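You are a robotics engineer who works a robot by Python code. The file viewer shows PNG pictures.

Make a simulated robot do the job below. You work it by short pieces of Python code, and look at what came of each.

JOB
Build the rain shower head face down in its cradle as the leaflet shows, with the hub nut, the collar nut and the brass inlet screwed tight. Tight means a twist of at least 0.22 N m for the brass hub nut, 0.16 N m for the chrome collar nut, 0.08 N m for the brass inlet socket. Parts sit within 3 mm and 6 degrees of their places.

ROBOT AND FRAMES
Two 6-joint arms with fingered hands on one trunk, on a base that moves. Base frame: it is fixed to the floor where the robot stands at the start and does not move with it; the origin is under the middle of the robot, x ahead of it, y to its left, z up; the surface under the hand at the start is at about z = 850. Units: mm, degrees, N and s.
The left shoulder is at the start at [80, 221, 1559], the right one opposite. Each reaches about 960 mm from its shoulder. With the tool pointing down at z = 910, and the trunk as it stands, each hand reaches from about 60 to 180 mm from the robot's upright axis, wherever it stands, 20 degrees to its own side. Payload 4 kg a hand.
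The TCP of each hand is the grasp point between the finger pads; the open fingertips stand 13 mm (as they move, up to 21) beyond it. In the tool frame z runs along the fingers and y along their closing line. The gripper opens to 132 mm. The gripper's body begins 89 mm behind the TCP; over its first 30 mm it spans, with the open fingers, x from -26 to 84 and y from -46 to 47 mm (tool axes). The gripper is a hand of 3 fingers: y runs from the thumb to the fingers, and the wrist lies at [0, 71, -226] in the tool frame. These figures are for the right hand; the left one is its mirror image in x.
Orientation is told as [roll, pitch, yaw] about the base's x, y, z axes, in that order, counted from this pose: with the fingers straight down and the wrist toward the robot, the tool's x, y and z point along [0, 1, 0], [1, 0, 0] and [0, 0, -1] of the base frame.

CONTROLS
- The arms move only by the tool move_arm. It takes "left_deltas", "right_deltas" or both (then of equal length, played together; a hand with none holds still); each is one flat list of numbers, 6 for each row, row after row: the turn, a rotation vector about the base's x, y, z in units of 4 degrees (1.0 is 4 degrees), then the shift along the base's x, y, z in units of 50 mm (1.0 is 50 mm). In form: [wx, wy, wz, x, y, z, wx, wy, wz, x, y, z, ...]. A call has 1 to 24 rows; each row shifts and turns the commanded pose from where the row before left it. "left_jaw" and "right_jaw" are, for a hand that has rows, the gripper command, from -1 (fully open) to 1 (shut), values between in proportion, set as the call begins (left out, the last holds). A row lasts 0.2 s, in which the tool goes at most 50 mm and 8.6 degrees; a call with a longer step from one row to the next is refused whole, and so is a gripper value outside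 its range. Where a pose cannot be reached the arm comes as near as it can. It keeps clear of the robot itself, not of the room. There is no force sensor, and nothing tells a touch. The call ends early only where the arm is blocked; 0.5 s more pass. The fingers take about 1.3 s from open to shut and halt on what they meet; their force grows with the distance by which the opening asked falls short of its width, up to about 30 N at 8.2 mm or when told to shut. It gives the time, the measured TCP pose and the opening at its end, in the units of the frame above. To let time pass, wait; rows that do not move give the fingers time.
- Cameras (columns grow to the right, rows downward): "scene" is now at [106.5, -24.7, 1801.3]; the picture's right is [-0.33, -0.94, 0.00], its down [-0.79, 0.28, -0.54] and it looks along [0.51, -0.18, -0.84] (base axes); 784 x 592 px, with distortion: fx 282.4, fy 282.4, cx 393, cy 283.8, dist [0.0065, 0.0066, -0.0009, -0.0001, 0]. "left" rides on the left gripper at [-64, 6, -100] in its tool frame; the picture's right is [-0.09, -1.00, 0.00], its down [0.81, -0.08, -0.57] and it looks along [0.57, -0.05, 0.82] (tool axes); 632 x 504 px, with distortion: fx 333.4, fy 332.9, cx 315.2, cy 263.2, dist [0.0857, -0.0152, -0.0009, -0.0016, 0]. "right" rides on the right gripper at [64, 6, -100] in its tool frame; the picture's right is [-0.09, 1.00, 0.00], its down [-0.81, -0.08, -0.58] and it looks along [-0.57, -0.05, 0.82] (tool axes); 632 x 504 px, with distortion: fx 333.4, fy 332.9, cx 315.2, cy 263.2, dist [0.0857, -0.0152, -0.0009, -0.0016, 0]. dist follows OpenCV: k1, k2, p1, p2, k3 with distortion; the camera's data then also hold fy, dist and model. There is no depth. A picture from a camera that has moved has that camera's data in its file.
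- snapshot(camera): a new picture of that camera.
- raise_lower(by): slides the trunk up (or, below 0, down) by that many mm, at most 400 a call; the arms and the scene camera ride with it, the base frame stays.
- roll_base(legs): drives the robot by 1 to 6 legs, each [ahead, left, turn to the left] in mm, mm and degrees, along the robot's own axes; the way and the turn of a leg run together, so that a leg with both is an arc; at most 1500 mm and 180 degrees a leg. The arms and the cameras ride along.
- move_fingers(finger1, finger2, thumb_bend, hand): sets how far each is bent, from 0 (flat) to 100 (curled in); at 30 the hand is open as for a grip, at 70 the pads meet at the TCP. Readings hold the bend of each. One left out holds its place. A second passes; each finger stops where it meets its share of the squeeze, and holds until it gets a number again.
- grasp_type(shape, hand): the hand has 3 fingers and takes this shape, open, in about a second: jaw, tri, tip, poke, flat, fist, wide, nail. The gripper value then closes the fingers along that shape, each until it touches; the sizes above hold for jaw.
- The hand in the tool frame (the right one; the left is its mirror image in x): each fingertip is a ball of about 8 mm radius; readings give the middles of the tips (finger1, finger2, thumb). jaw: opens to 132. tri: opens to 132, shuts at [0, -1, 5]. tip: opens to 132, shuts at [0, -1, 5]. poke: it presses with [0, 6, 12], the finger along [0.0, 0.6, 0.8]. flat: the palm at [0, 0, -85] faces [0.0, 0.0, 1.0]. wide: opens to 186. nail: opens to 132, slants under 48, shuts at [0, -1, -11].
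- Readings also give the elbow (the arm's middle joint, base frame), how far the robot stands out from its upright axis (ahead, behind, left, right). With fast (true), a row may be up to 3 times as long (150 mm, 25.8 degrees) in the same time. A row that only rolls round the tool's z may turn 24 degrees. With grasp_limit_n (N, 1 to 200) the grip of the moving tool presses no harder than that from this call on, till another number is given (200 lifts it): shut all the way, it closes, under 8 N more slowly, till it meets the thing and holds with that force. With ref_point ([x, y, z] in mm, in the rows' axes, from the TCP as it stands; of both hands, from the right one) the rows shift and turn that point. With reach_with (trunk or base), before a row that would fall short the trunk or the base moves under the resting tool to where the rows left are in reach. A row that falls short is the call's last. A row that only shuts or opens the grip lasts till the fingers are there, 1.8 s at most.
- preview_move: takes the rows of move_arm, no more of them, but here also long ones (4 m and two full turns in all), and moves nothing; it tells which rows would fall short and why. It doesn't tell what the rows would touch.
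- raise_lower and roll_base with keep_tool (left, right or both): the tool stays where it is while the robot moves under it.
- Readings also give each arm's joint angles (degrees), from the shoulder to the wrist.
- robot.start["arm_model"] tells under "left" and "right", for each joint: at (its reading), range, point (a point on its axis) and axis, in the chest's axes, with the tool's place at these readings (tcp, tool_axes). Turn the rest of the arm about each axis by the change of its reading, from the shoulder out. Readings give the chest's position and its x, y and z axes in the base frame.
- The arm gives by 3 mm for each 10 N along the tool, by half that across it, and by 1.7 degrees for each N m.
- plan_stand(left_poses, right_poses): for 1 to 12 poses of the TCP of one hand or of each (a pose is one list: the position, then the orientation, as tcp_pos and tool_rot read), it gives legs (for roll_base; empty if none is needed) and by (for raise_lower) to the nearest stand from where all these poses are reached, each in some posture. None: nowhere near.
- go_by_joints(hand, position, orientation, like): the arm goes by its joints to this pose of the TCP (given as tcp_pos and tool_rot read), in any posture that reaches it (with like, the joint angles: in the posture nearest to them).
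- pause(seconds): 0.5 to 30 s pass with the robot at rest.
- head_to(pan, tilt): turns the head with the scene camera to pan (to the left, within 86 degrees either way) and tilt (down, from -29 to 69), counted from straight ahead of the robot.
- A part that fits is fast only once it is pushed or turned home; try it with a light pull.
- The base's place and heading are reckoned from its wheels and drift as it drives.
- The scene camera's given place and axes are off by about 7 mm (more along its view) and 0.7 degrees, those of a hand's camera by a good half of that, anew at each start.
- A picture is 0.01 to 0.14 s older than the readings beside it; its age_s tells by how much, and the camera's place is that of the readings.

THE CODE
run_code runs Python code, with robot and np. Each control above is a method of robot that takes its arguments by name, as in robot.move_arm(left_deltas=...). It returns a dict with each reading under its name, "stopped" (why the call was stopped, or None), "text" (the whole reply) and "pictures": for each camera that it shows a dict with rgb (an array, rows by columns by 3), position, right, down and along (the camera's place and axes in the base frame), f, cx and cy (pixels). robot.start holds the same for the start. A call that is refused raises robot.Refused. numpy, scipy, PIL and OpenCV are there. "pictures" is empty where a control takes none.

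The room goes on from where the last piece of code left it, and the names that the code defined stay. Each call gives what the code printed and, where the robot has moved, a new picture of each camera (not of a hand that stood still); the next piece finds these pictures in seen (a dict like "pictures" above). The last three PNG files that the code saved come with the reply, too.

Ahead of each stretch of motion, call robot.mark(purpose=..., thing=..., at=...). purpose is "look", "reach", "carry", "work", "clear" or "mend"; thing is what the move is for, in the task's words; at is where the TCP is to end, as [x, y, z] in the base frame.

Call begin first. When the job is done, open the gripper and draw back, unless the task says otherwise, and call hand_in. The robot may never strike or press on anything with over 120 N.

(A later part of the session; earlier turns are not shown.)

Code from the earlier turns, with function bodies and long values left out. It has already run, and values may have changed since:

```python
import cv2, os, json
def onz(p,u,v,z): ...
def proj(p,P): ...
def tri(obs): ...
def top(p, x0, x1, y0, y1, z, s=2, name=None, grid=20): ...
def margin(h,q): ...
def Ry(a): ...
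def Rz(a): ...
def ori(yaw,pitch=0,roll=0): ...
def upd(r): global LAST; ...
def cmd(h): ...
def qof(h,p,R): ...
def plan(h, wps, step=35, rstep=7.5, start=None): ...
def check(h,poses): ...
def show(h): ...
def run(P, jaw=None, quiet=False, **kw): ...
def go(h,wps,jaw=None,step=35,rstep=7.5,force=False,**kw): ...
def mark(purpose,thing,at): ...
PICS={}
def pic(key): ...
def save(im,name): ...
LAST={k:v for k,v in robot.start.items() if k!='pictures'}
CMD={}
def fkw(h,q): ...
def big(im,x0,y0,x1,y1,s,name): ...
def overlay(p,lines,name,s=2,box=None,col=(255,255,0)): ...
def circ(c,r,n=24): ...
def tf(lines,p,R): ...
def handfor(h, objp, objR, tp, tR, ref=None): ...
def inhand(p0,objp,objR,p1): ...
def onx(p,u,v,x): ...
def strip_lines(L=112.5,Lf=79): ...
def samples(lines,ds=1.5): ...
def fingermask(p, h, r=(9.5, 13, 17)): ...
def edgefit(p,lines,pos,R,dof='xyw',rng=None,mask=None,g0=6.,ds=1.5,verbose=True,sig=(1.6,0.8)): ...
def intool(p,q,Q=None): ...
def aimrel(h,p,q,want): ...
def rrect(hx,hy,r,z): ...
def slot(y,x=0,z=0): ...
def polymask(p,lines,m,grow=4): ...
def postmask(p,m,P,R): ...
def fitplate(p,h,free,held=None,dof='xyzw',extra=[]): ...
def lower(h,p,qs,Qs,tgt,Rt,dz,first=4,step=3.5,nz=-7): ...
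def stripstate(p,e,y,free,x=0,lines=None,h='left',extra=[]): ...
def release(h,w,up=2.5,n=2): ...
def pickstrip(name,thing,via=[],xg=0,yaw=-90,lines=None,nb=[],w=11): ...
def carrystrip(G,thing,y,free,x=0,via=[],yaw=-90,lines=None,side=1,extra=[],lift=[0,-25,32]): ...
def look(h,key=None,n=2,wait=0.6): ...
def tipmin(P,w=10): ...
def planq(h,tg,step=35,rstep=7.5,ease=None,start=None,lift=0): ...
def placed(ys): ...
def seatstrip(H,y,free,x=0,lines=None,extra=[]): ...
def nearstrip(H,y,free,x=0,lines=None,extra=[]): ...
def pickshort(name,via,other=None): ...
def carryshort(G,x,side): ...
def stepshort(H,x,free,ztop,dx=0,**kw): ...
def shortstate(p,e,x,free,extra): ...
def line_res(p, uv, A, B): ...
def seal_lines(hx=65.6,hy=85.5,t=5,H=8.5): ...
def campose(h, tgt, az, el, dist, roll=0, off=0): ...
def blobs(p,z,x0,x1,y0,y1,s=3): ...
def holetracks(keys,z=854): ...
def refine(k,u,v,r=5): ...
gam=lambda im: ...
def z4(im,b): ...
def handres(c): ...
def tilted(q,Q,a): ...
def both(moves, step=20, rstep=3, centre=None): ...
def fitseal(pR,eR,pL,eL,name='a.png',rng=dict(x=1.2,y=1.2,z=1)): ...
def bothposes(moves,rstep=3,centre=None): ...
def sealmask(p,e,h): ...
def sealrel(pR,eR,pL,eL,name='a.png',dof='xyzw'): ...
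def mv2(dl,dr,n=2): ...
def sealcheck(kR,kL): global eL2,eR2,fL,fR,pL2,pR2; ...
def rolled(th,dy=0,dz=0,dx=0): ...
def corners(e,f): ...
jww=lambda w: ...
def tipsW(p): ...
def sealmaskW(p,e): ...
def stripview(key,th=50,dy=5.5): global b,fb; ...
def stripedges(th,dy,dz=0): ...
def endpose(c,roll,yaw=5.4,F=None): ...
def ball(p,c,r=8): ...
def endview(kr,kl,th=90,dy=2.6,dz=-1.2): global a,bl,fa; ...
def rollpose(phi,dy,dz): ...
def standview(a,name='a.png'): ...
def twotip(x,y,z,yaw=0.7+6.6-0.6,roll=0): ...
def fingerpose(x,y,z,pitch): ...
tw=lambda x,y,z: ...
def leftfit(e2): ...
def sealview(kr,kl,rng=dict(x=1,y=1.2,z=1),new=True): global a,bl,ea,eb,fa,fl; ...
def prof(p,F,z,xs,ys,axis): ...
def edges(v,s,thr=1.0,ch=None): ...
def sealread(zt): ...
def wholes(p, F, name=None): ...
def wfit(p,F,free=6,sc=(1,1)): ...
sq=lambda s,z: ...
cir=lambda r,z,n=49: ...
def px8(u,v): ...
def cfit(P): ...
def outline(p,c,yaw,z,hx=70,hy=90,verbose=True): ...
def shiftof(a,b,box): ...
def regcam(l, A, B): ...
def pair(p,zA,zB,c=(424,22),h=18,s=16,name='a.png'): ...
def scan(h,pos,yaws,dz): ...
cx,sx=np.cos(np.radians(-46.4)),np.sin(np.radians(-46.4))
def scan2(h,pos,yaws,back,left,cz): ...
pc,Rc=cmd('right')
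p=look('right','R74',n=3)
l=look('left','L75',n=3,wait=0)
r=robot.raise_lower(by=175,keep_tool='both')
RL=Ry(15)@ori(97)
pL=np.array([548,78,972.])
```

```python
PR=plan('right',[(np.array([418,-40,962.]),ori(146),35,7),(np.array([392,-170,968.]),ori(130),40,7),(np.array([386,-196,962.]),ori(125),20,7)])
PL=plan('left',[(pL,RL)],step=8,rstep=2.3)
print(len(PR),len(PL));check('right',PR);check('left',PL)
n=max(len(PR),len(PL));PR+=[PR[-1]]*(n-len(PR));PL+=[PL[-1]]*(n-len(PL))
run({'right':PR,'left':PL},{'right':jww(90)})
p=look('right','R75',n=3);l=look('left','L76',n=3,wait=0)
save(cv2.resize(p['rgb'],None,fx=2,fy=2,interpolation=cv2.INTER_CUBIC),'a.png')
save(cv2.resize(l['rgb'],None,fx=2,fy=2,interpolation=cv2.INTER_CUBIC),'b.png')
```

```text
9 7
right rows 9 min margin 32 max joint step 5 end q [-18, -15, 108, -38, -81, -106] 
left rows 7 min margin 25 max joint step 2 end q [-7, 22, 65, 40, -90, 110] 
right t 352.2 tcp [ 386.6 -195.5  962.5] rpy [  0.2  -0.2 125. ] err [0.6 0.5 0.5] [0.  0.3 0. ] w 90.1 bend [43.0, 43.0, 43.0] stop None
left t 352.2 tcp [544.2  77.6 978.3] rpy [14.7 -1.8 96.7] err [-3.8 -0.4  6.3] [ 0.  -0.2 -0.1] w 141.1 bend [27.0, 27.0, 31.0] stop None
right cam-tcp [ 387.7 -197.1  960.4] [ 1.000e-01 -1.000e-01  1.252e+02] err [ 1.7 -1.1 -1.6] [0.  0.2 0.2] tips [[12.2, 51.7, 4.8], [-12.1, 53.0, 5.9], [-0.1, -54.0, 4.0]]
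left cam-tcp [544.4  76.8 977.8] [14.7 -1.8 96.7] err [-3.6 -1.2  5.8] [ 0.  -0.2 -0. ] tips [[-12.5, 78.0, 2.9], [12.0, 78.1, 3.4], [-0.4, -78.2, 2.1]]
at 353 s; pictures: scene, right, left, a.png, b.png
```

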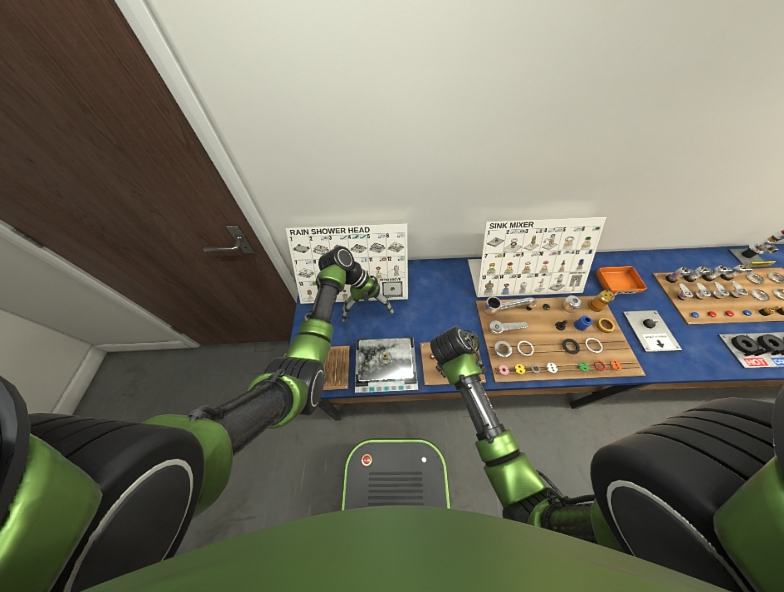

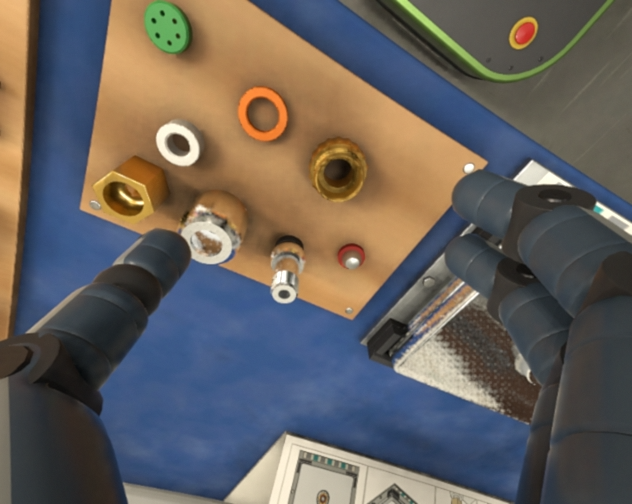

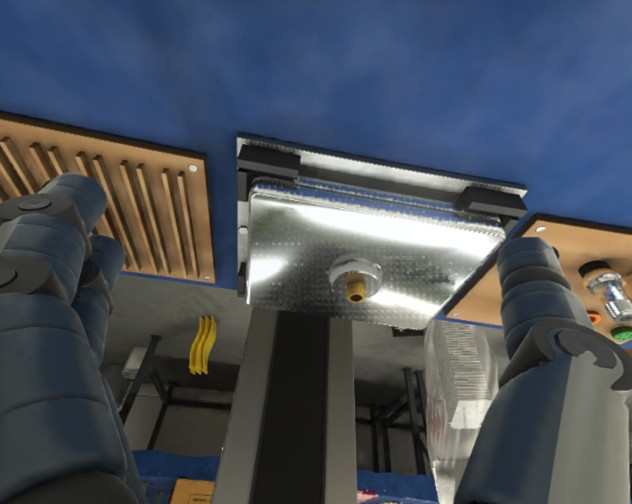

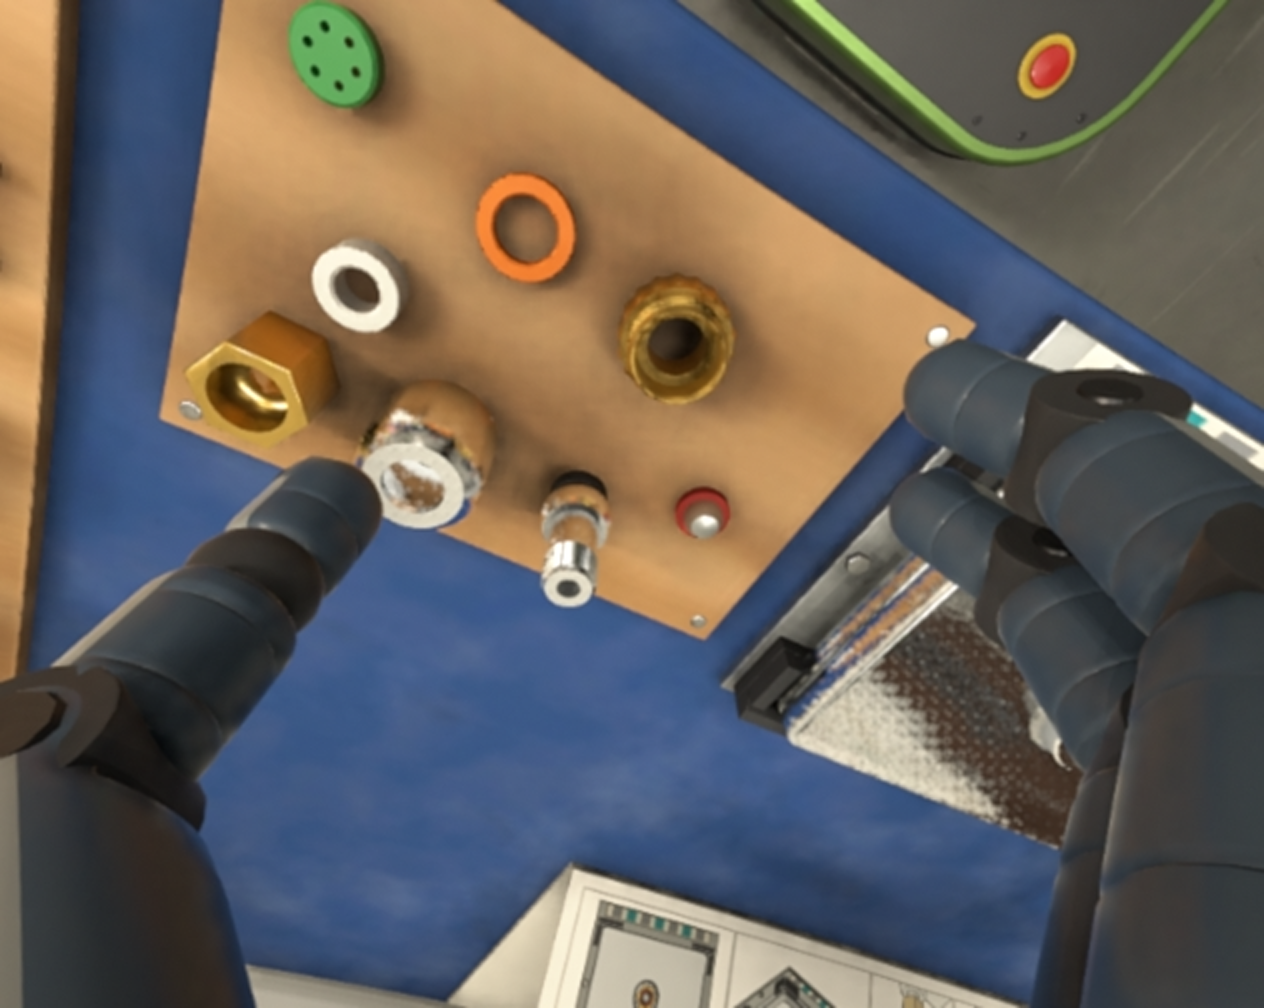

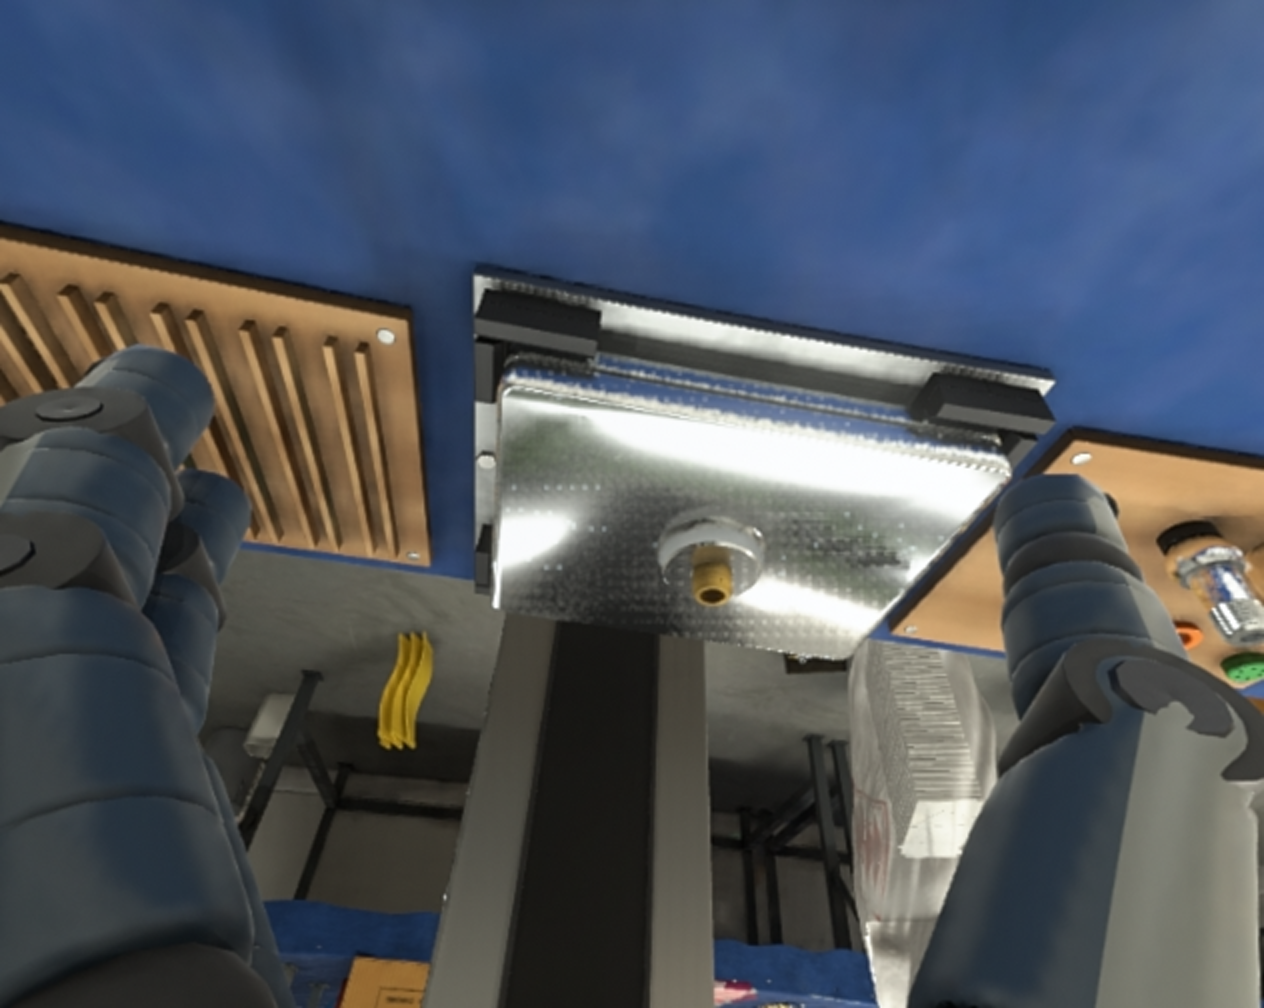

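```python
p=pic('R75')
big(p['rgb'],225,75,385,315,5,'a.png')
big(p['rgb'],80,0,260,275,4,'b.png')
# which stored pictures see the hub nut / leaflet well
res=[]
for k in PICS:
    q=pic(k)
    try:
        uv=proj(q,np.array([384,-189,870.]));d=np.linalg.norm(np.array(q['position'])-[384,-189,870])
        if 10<uv[0]<620 and 10<uv[1]<495 and d<420: res.append((k,int(d),int(np.degrees(np.arcsin((q['position'][2]-870)/d))),uv.round().tolist()))
    except Exception as e: pass
print(res)
res=[]
for k in PICS:
    q=pic(k)
    try:
        uv=proj(q,np.array([735,120,945.]));d=np.linalg.norm(np.array(q['position'])-[735,120,945])
        if 60<uv[0]<570 and 40<uv[1]<470 and d<520: res.append((k,int(d),uv.round().tolist()))
    except Exception as e: pass
print(res)
```

```text
[('R0', 182, 66, [162.0, 101.0]), ('R1', 313, 46, [510.0, 190.0]), ('L20', 335, 39, [594.0, 270.0]), ('L21', 334, 39, [594.0, 269.0]), ('L22', 371, 19, [566.0, 488.0]), ('L46', 409, 24, [617.0, 416.0]), ('L47', 409, 24, [617.0, 416.0]), ('L48', 409, 24, [617.0, 416.0]), ('L49', 409, 24, [617.0, 416.0]), ('L50', 409, 24, [617.0, 415.0]), ('L51', 409, 24, [617.0, 415.0]), ('L52', 409, 24, [617.0, 415.0]), ('L53', 409, 24, [617.0, 415.0]), ('L54', 409, 24, [617.0, 415.0]), ('L55', 409, 24, [617.0, 415.0]), ('L56', 409, 24, [617.0, 415.0]), ('L57', 409, 24, [617.0, 415.0]), ('L58', 409, 24, [617.0, 415.0]), ('L59', 409, 24, [617.0, 415.0]), ('L60', 409, 24, [617.0, 415.0]), ('L61', 409, 24, [617.0, 415.0]), ('L62', 409, 24, [617.0, 415.0]), ('L63', 409, 24, [617.0, 415.0]), ('L64', 409, 24, [617.0, 415.0]), ('L65', 410, 24, [617.0, 415.0]), ('L66', 409, 24, [617.0, 415.0]), ('L67', 409, 24, [617.0, 415.0]), ('L68', 409, 24, [617.0, 415.0]), ('L69', 409, 24, [617.0, 415.0]), ('L70', 409, 24, [617.0, 415.0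]), ('L71', 408, 24, [619.0, 416.0]), ('L72', 408, 24, [619.0, 416.0]), ('L73', 408, 24, [619.0, 416.0]), ('L74', 407, 24, [615.0, 414.0]), ('L75', 408, 24, [615.0, 414.0]), ('R75', 195, 71, [330.0, 161.0]), ('L76', 419, 27, [550.0, 320.0])]
[('L2', 314, [328.0, 162.0]), ('L3', 425, [312.0, 456.0]), ('L4', 298, [68.0, 462.0])]
at 353 s; pictures: a.png, b.png
```

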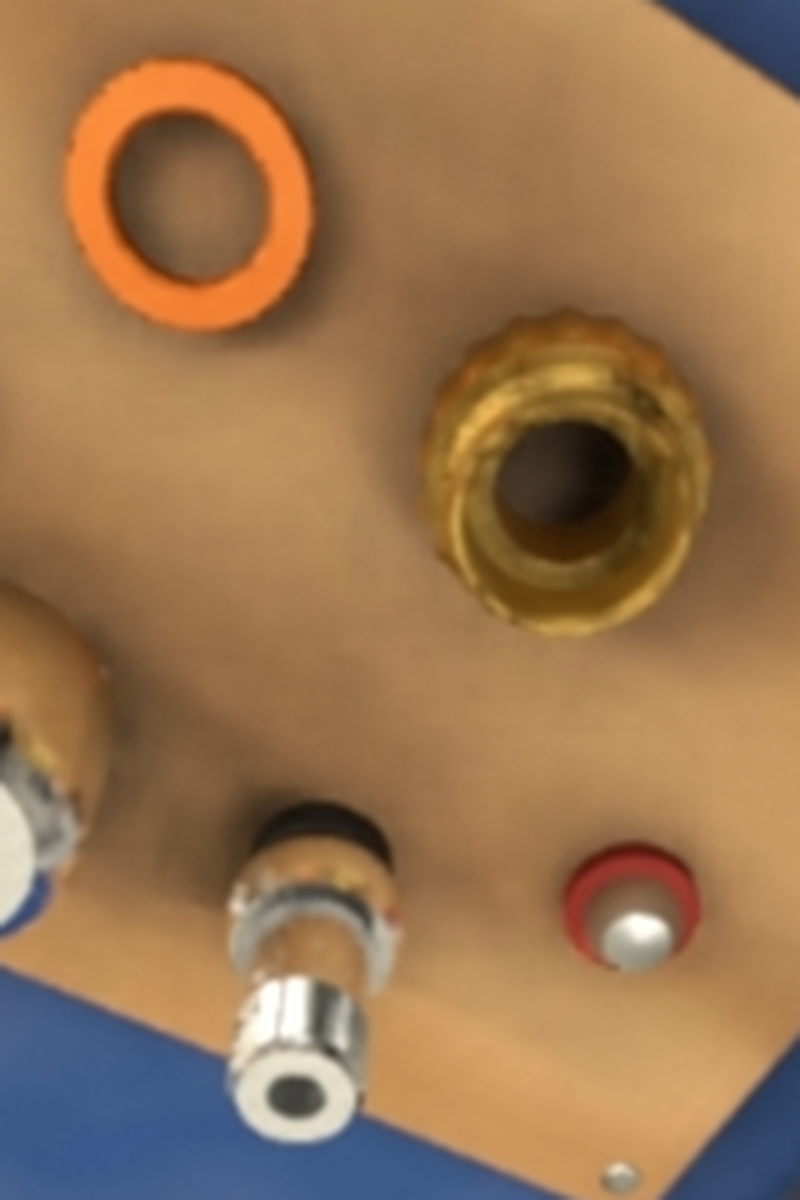

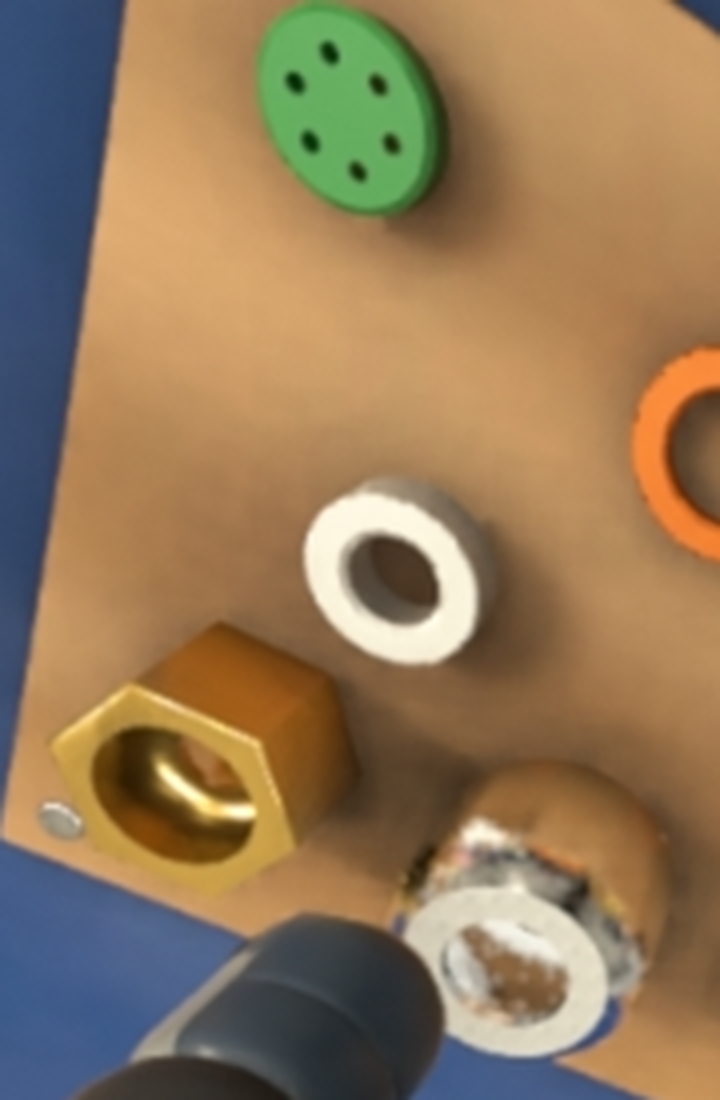

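```python
big(pic('R1')['rgb'],430,110,632,300,6,'a.png')
save(cv2.resize(pic('L2')['rgb'],None,fx=2.2,fy=2.2,interpolation=cv2.INTER_LANCZOS4),'b.png')
save(cv2.resize(pic('R0')['rgb'],None,fx=2,fy=2,interpolation=cv2.INTER_LANCZOS4),'c.png')
```

```text
at 353 s; pictures: a.png, b.png, c.png
```

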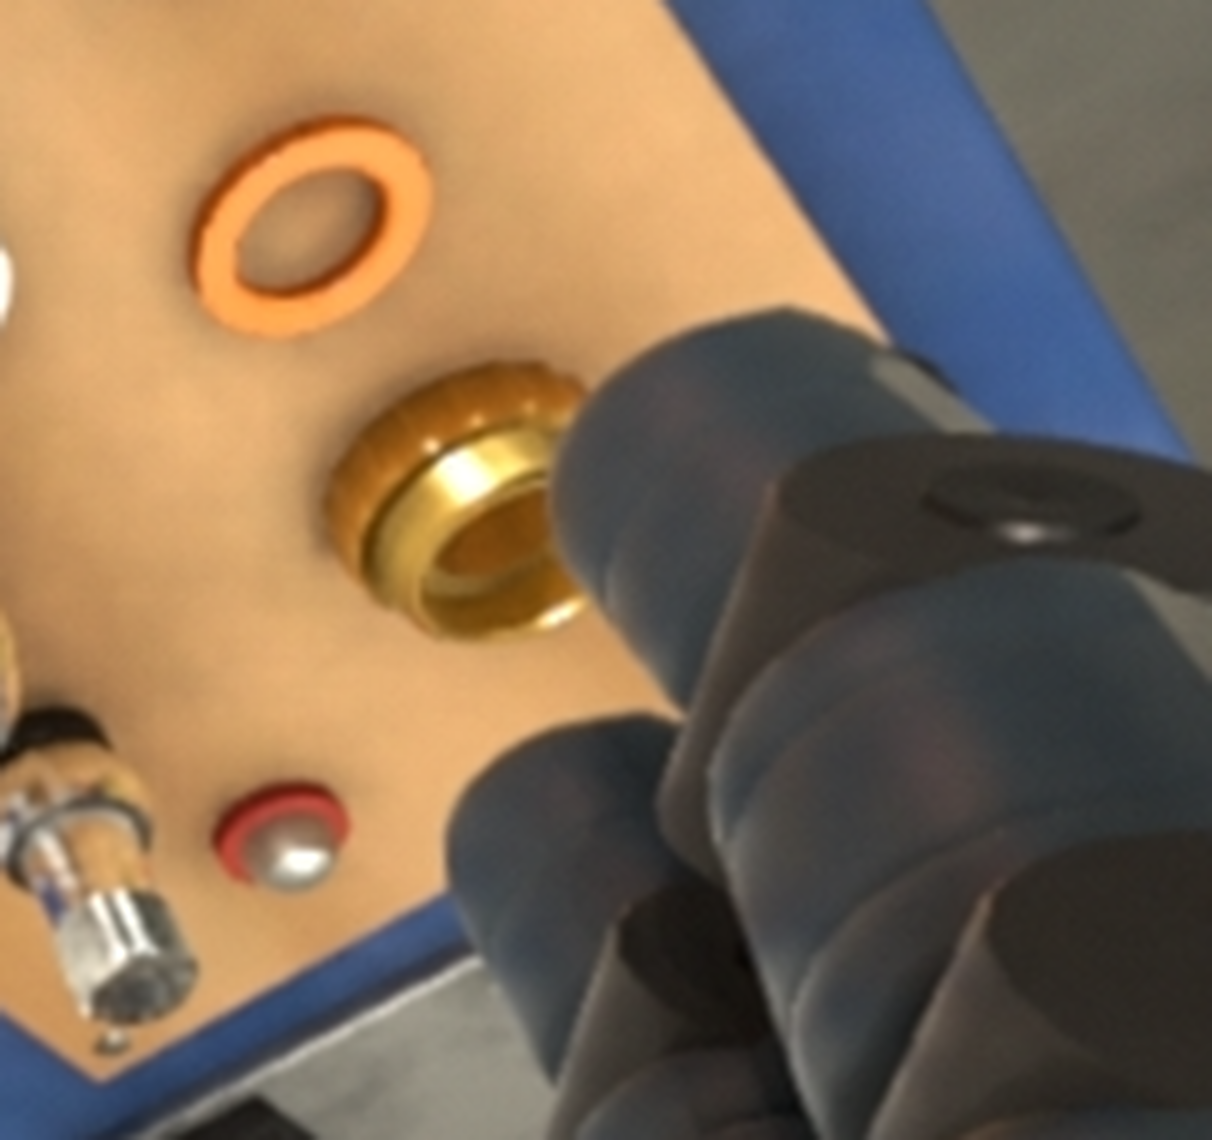

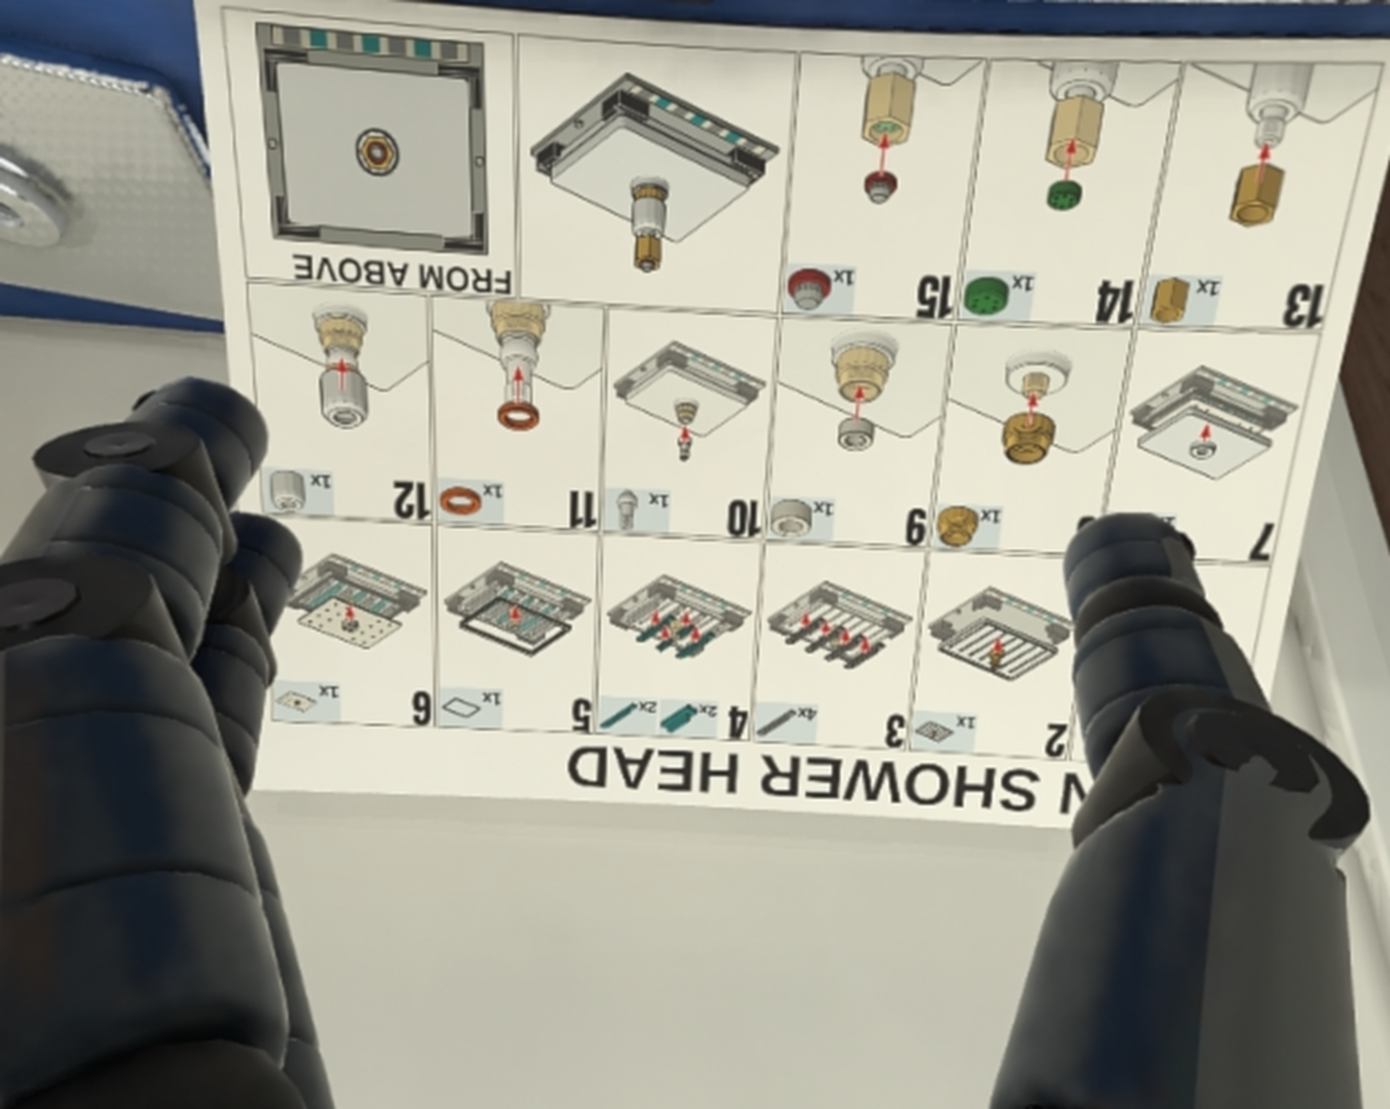

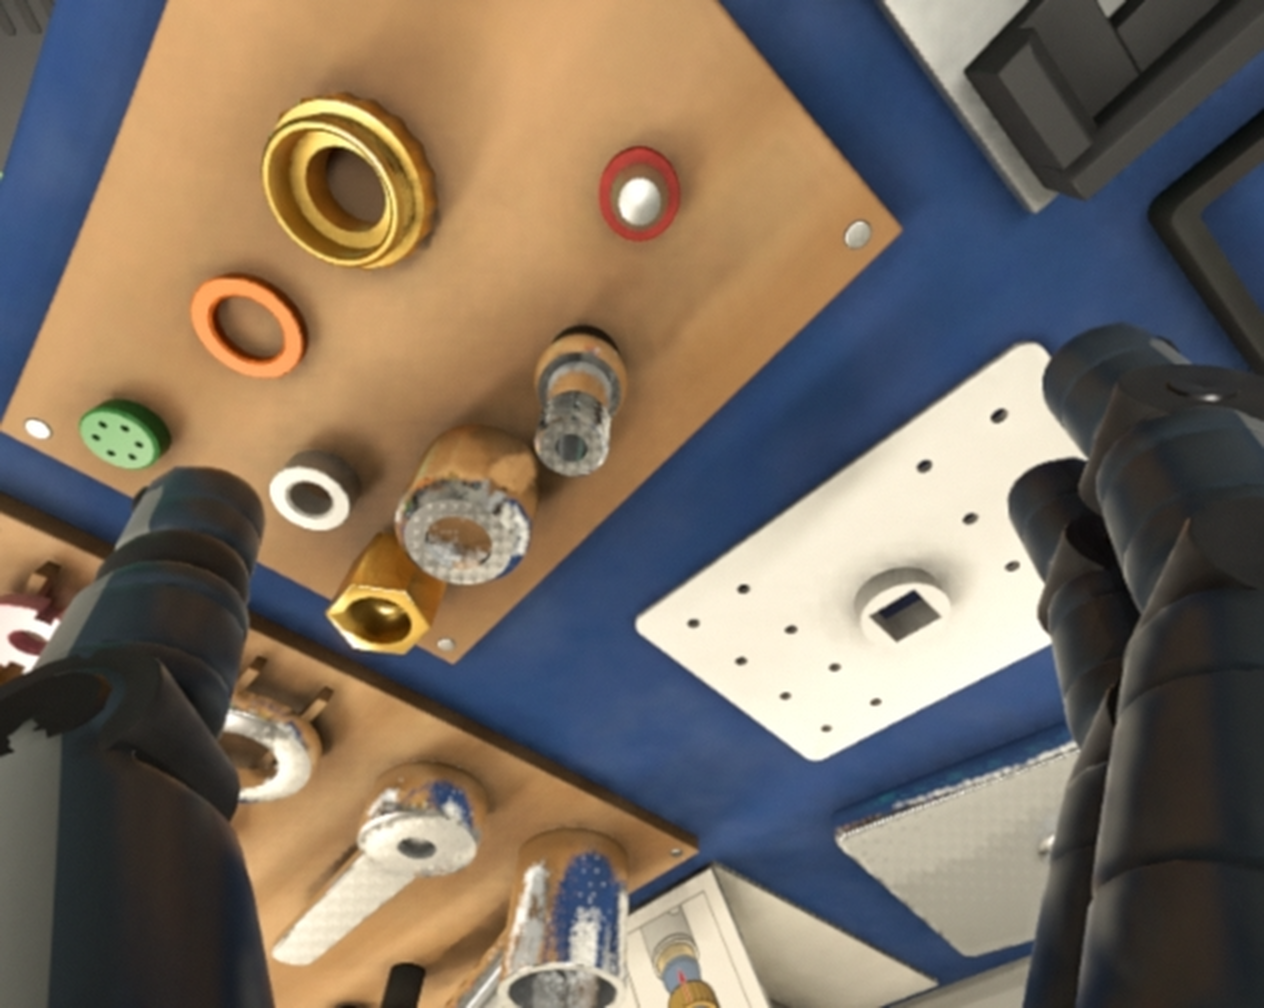

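```python
p=pic('R75');p0=pic('R0')
h2=lambda u,v:((u+.5)/2-.5,(v+.5)/2-.5)
prs={'scrFL':((698,621),(857,234)),'scrFR':((191,409),(445,644)),'cornFL':((707,639),(902,230)),'cornFR':((160,418),(455,664)),
'ring':((526,228),(247,326)),'seat':((356,288),(311,497)),'green':((333,55),(121,438)),'stemtop':((568,588),(571,447)),'collar':((412,484),(461,541)),'inlet':((246,395),(378,620)),'nut':((677,357),(328,186))}
for k,(a,b) in prs.items():
    X,r=tri([(p,*h2(*a)),(p0,*h2(*b))]);print(k,X.round(1),r)
for k in ['scrFL','scrFR','cornFL','cornFR']:
    a,b=prs[k];print(k,onz(p,*h2(*a),857).round(1),onz(p0,*h2(*b),857).round(1))
```

```text
scrFL [ 480.7 -114.2  862.1] [array([-1.3,  0.7]), array([-0.3, -2.6])]
scrFR [ 478.8 -296.5  864.7] [array([ 0.3, -0.2]), array([0.1, 0.3])]
cornFL [ 487.1 -106.7  863.1] [array([-2. ,  1.2]), array([-0.4, -4.2])]
cornFR [ 487.5 -304.2  863.4] [array([ 0.3, -0.2]), array([0. , 0.2])]
ring [ 381.4 -231.1  864.6] [array([ 0.8, -0.4]), array([0.4, 0.9])]
seat [ 415.9 -263.5  871.3] [array([ 0.6, -0.4]), array([0.2, 0.6])]
green [ 370.2 -281.6  867.8] [array([ 1.5, -0.8]), array([0.6, 1.3])]
stemtop [ 450.4 -181.7  911.8] [array([-0.6,  0.5]), array([-0.3, -1. ])]
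collar [ 450.8 -231.   894.8] [array([-0.1,  0.1]), array([-0. , -0.1])]
inlet [ 449.9 -276.7  888.4] [array([ 0.3, -0.2]), array([0.1, 0.3])]
nut [ 386.  -182.1  881. ] [array([ 1.6, -0.7]), array([1. , 2.6])]
scrFL [ 483.3 -110.8  857. ] [ 483.6 -114.6  857. ]
scrFR [ 484.9 -299.4  857. ] [ 481.4 -304.   857. ]
cornFL [ 489.9 -102.2  857. ] [ 491.3 -107.1  857. ]
cornFR [ 492.8 -306.9  857. ] [ 490.  -310.7  857. ]
at 353 s; pictures: none, as the robot has not moved
```

```python
A=np.array([onz(p0,*h2(*prs[k][1]),857) for k in ['scrFL','scrFR','cornFL','cornFR']]+[onz(p0,*h2(*prs['ring'][1]),860.5)])
B=np.array([onz(p,*h2(*prs[k][0]),857) for k in ['scrFL','scrFR','cornFL','cornFR']]+[onz(p,*h2(*prs['ring'][0]),860.5)])
a0,b0=A.mean(0),B.mean(0);H=(A-a0)[:,:2].T@(B-b0)[:,:2];ang=np.degrees(np.arctan2(H[0,1]-H[1,0],H[0,0]+H[1,1]));print(ang,b0-a0,((A-a0)@Rz(ang).T+b0-B).round(1))
p0r=regcam(p0,(a0,np.eye(3)),(b0,Rz(ang)))
SP={}
for k,(a,b) in prs.items():
    X,r=tri([(p,*h2(*a)),(p0r,*h2(*b))]);print(k,X.round(1),r);SP[k]=X
def cyl(r,z0,z1): return [cir(r,z0),cir(r,z1)]
n=SP['nut']
M=tf(cyl(17,857,868)+cyl(15,868,876)+[cir(13.7,880),cir(12,880),cir(12,872),cir(8,872)],np.array([n[0],n[1],0]),np.eye(3))
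a=overlay(p,M,None,s=8,box=(295,125,385,215));b=overlay(p0r,M,None,s=6,box=(115,30,235,150))
save(np.hstack([a,b]),'a.png')
a=cv2.resize(p['rgb'][125:215,295:385],None,fx=8,fy=8,interpolation=cv2.INTER_CUBIC);b=cv2.resize(p0['rgb'][30:150,115:235],None,fx=6,fy=6,interpolation=cv2.INTER_CUBIC)
save(np.hstack([a,b]),'b.png')
```

```text
1.2032226645845117 [1.4293391 3.7807233 0.       ] [[-0.4  0.4  0. ]
 [-0.1 -0.4  0. ]
 [ 0.6 -0.6  0. ]
 [ 0.6  0.5  0. ]
 [-0.7  0.1  0. ]]
scrFL [ 483.3 -110.6  856.7] [array([ 0.3, -0.2]), array([0. , 0.6])]
scrFR [ 484.5 -299.2  857.6] [array([-0.1,  0. ]), array([-0. , -0.1])]
cornFL [ 490.  -102.6  857.4] [array([-0.4,  0.2]), array([-0.1, -0.8])]
cornFR [ 493.8 -307.4  855.9] [array([-0.2,  0.1]), array([-0. , -0.1])]
ring [ 382.4 -231.3  861. ] [array([ 0.5, -0.3]), array([0.3, 0.6])]
seat [ 418.2 -264.7  866.4] [array([ 0.2, -0.1]), array([0.1, 0.2])]
green [ 371.5 -283.2  863.5] [array([ 0.2, -0.1]), array([0.1, 0.2])]
stemtop [ 452.7 -180.3  908.2] [array([ 0.2, -0.1]), array([0.1, 0.3])]
collar [ 453.8 -231.   890.2] [array([ 0.1, -0.1]), array([0. , 0.2])]
inlet [ 453.8 -278.4  883.1] [array([-0.1,  0.1]), array([-0. , -0.1])]
nut [ 386.5 -181.2  878.3] [array([ 2.1, -0.9]), array([1.3, 3.4])]
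at 353 s; pictures: a.png, b.png
```

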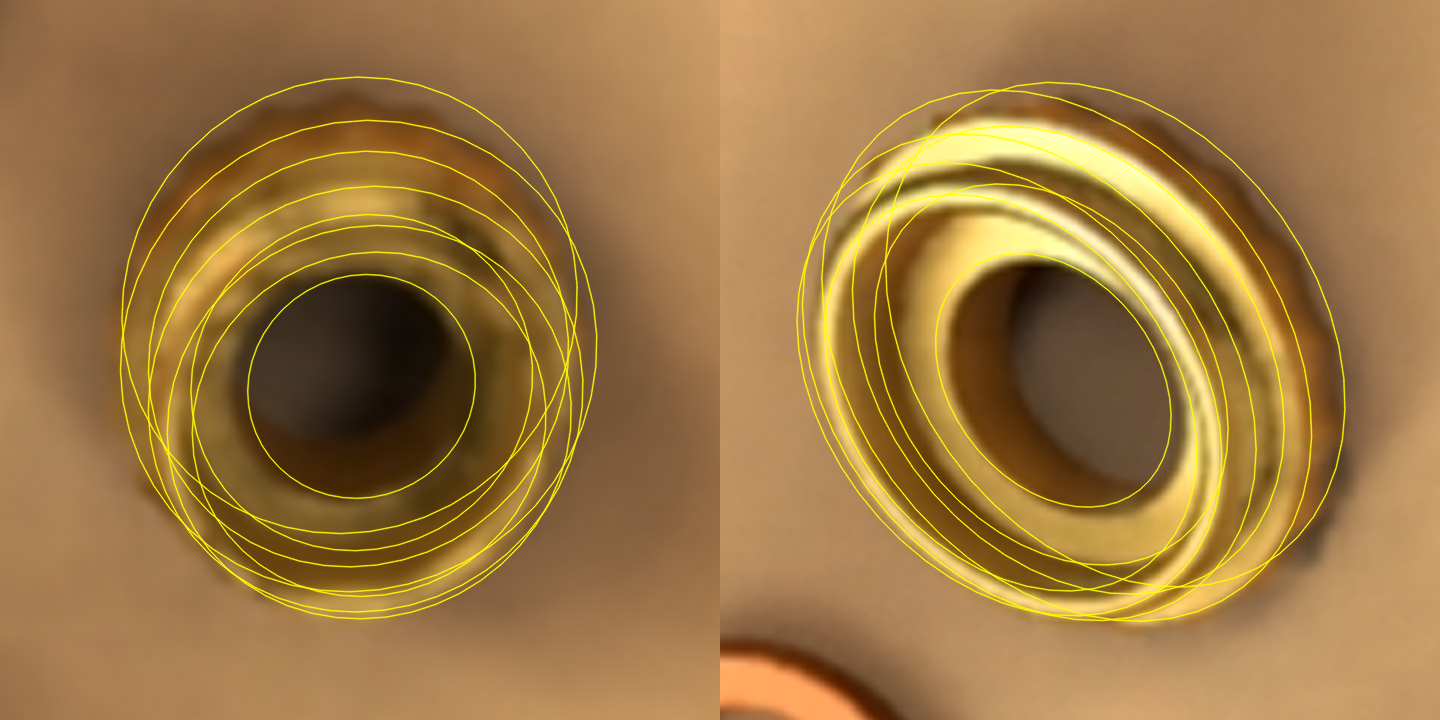

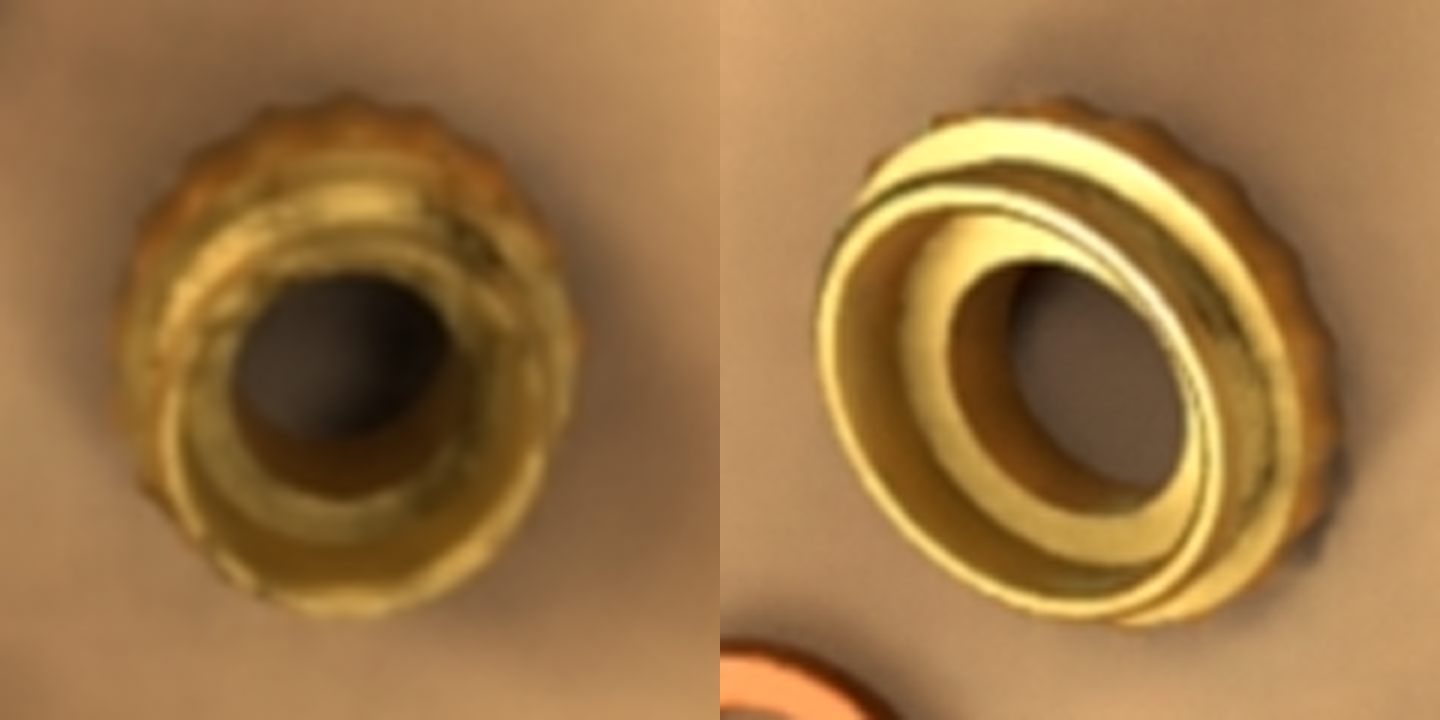

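```python
R=ori(130)
t=np.array([386.3,-181.7,0])-R@np.array([0,1.7,0])-[1.2,-0.5,0];t[2]=893
mark('reach','brass hub nut',[t[0],t[1],871])
go('right',[(t+[0,-2,15],R,25,5),(t,R,15,5)],jaw=jww(43))
p=look('right','R76',n=3)
save(cv2.resize(p['rgb'],None,fx=2,fy=2,interpolation=cv2.INTER_CUBIC),'a.png')
def views(p,c,zs,h=20,s=12,name='b.png',g=True):
    ims=[top(p,c[0]-h,c[0]+h,c[1]-h,c[1]+h,z,s=s,grid=5) for z in zs]
    save(np.hstack([gam(a) if g else a for a in ims]),name)
views(p,(386,-181),[857,869,878],g=False)
```

```text
right t 354.4 tcp [ 385.4 -181.6  893.8] rpy [-1.0e-01 -1.0e-01  1.3e+02] err [-0.8  0.9  0.8] [ 0.1 -0.  -0. ] w 41.5 bend [58.0, 57.0, 58.0] stop None
right cam-tcp [ 386.2 -182.9  892.7] [-1.000e-01  1.000e-01  1.299e+02] err [ 0.  -0.4 -0.3] [-0.  -0.1 -0.1] tips [[12.2, 29.5, 6.0], [-11.7, 29.7, 5.6], [-0.1, -29.9, 3.8]]
at 355 s; pictures: scene, right, a.png, b.png
```

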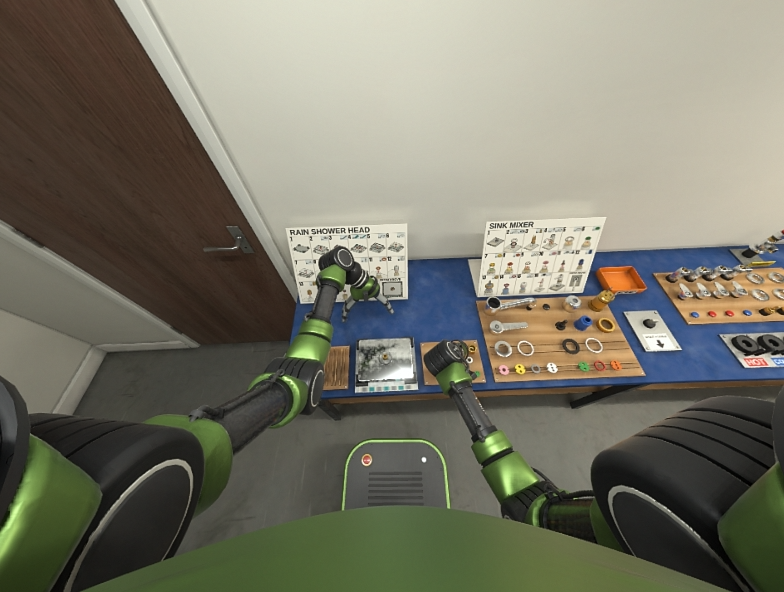

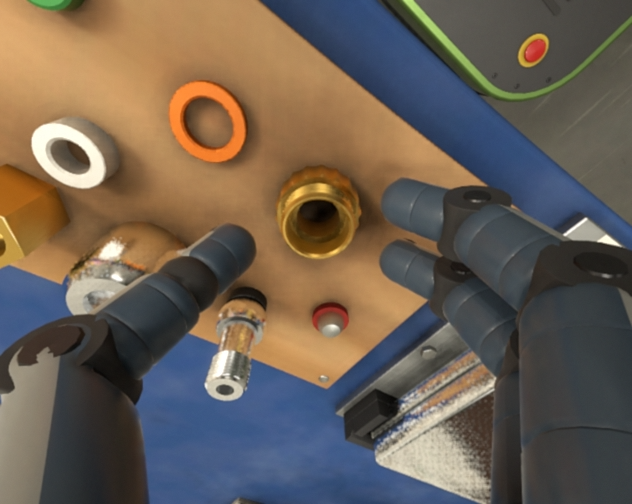

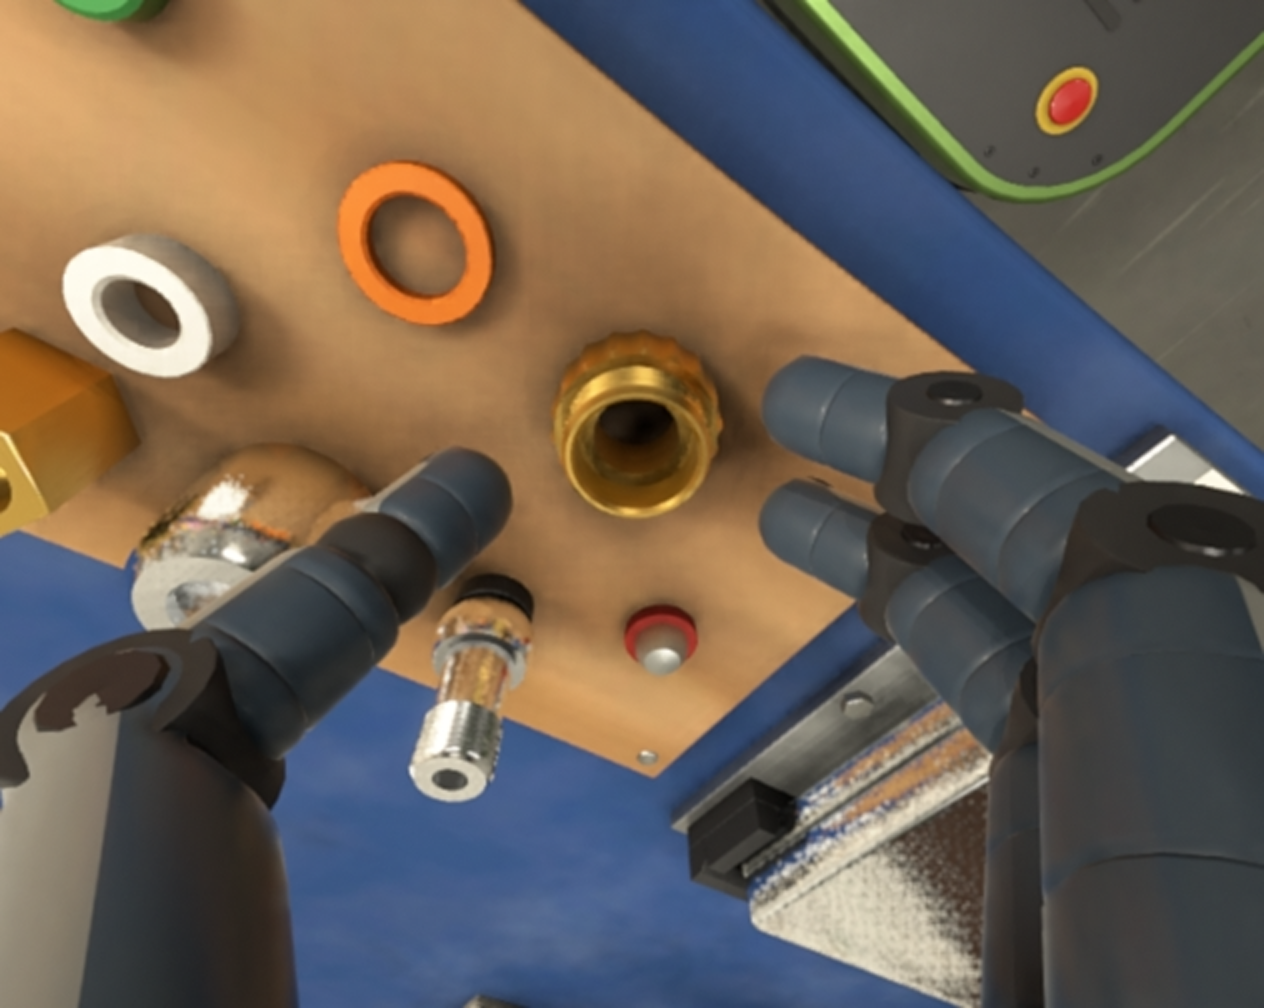

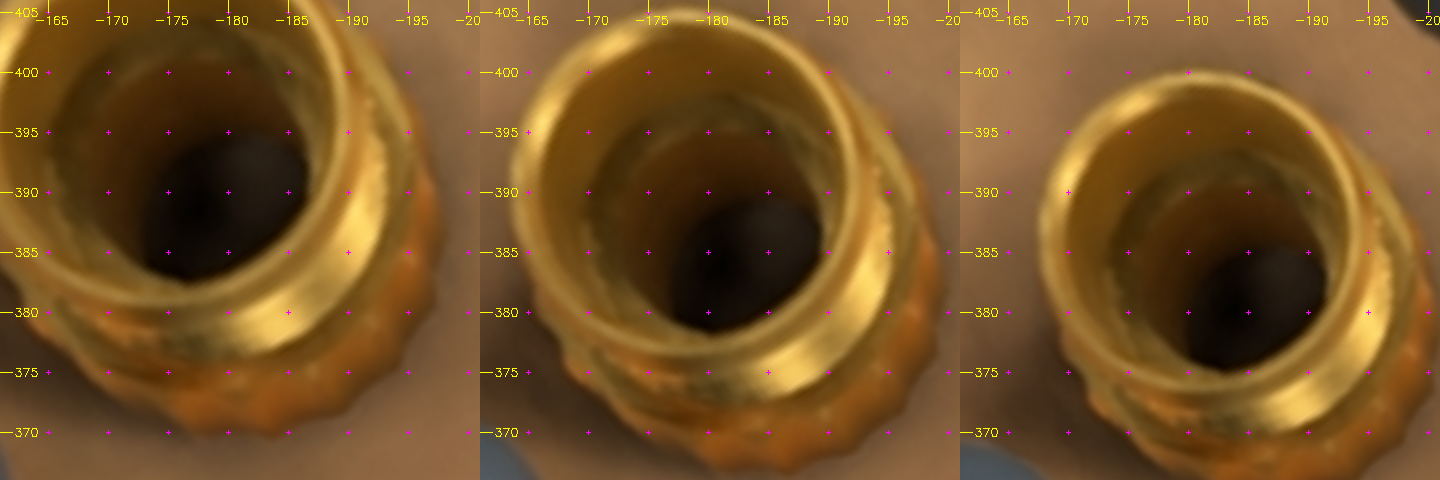

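```python
t=aimrel('right',p,np.array([386.7,-181,857.]),[0,1.7,14.2]);print(t)
go('right',[(t,R,9,5)])
p=look('right','R77',n=3)
views(p,(386,-181),[857,878],g=False)
print(intool(p,np.array([386.7,-181,857.])))
```

```text
[ 387.73514888 -181.89267339  871.53344519]
right t 356.7 tcp [ 387.9 -180.5  872.2] rpy [ -0.2   0.  130. ] err [0.2 1.4 0.7] [ 0.1 -0.2 -0. ] w 43.5 bend [57.0, 57.0, 57.0] stop None
right cam-tcp [ 387.  -181.   872.3] [ 0.000e+00 -1.000e-01  1.299e+02] err [-0.8  0.9  0.7] [ 0.1  0.1 -0.1] tips [[11.9, 28.7, 4.6], [-11.9, 29.6, 5.2], [0.3, -30.1, 3.6]]
[ 0.20251722  0.14044654 15.26648176]
at 357 s; pictures: scene, right, b.png
```

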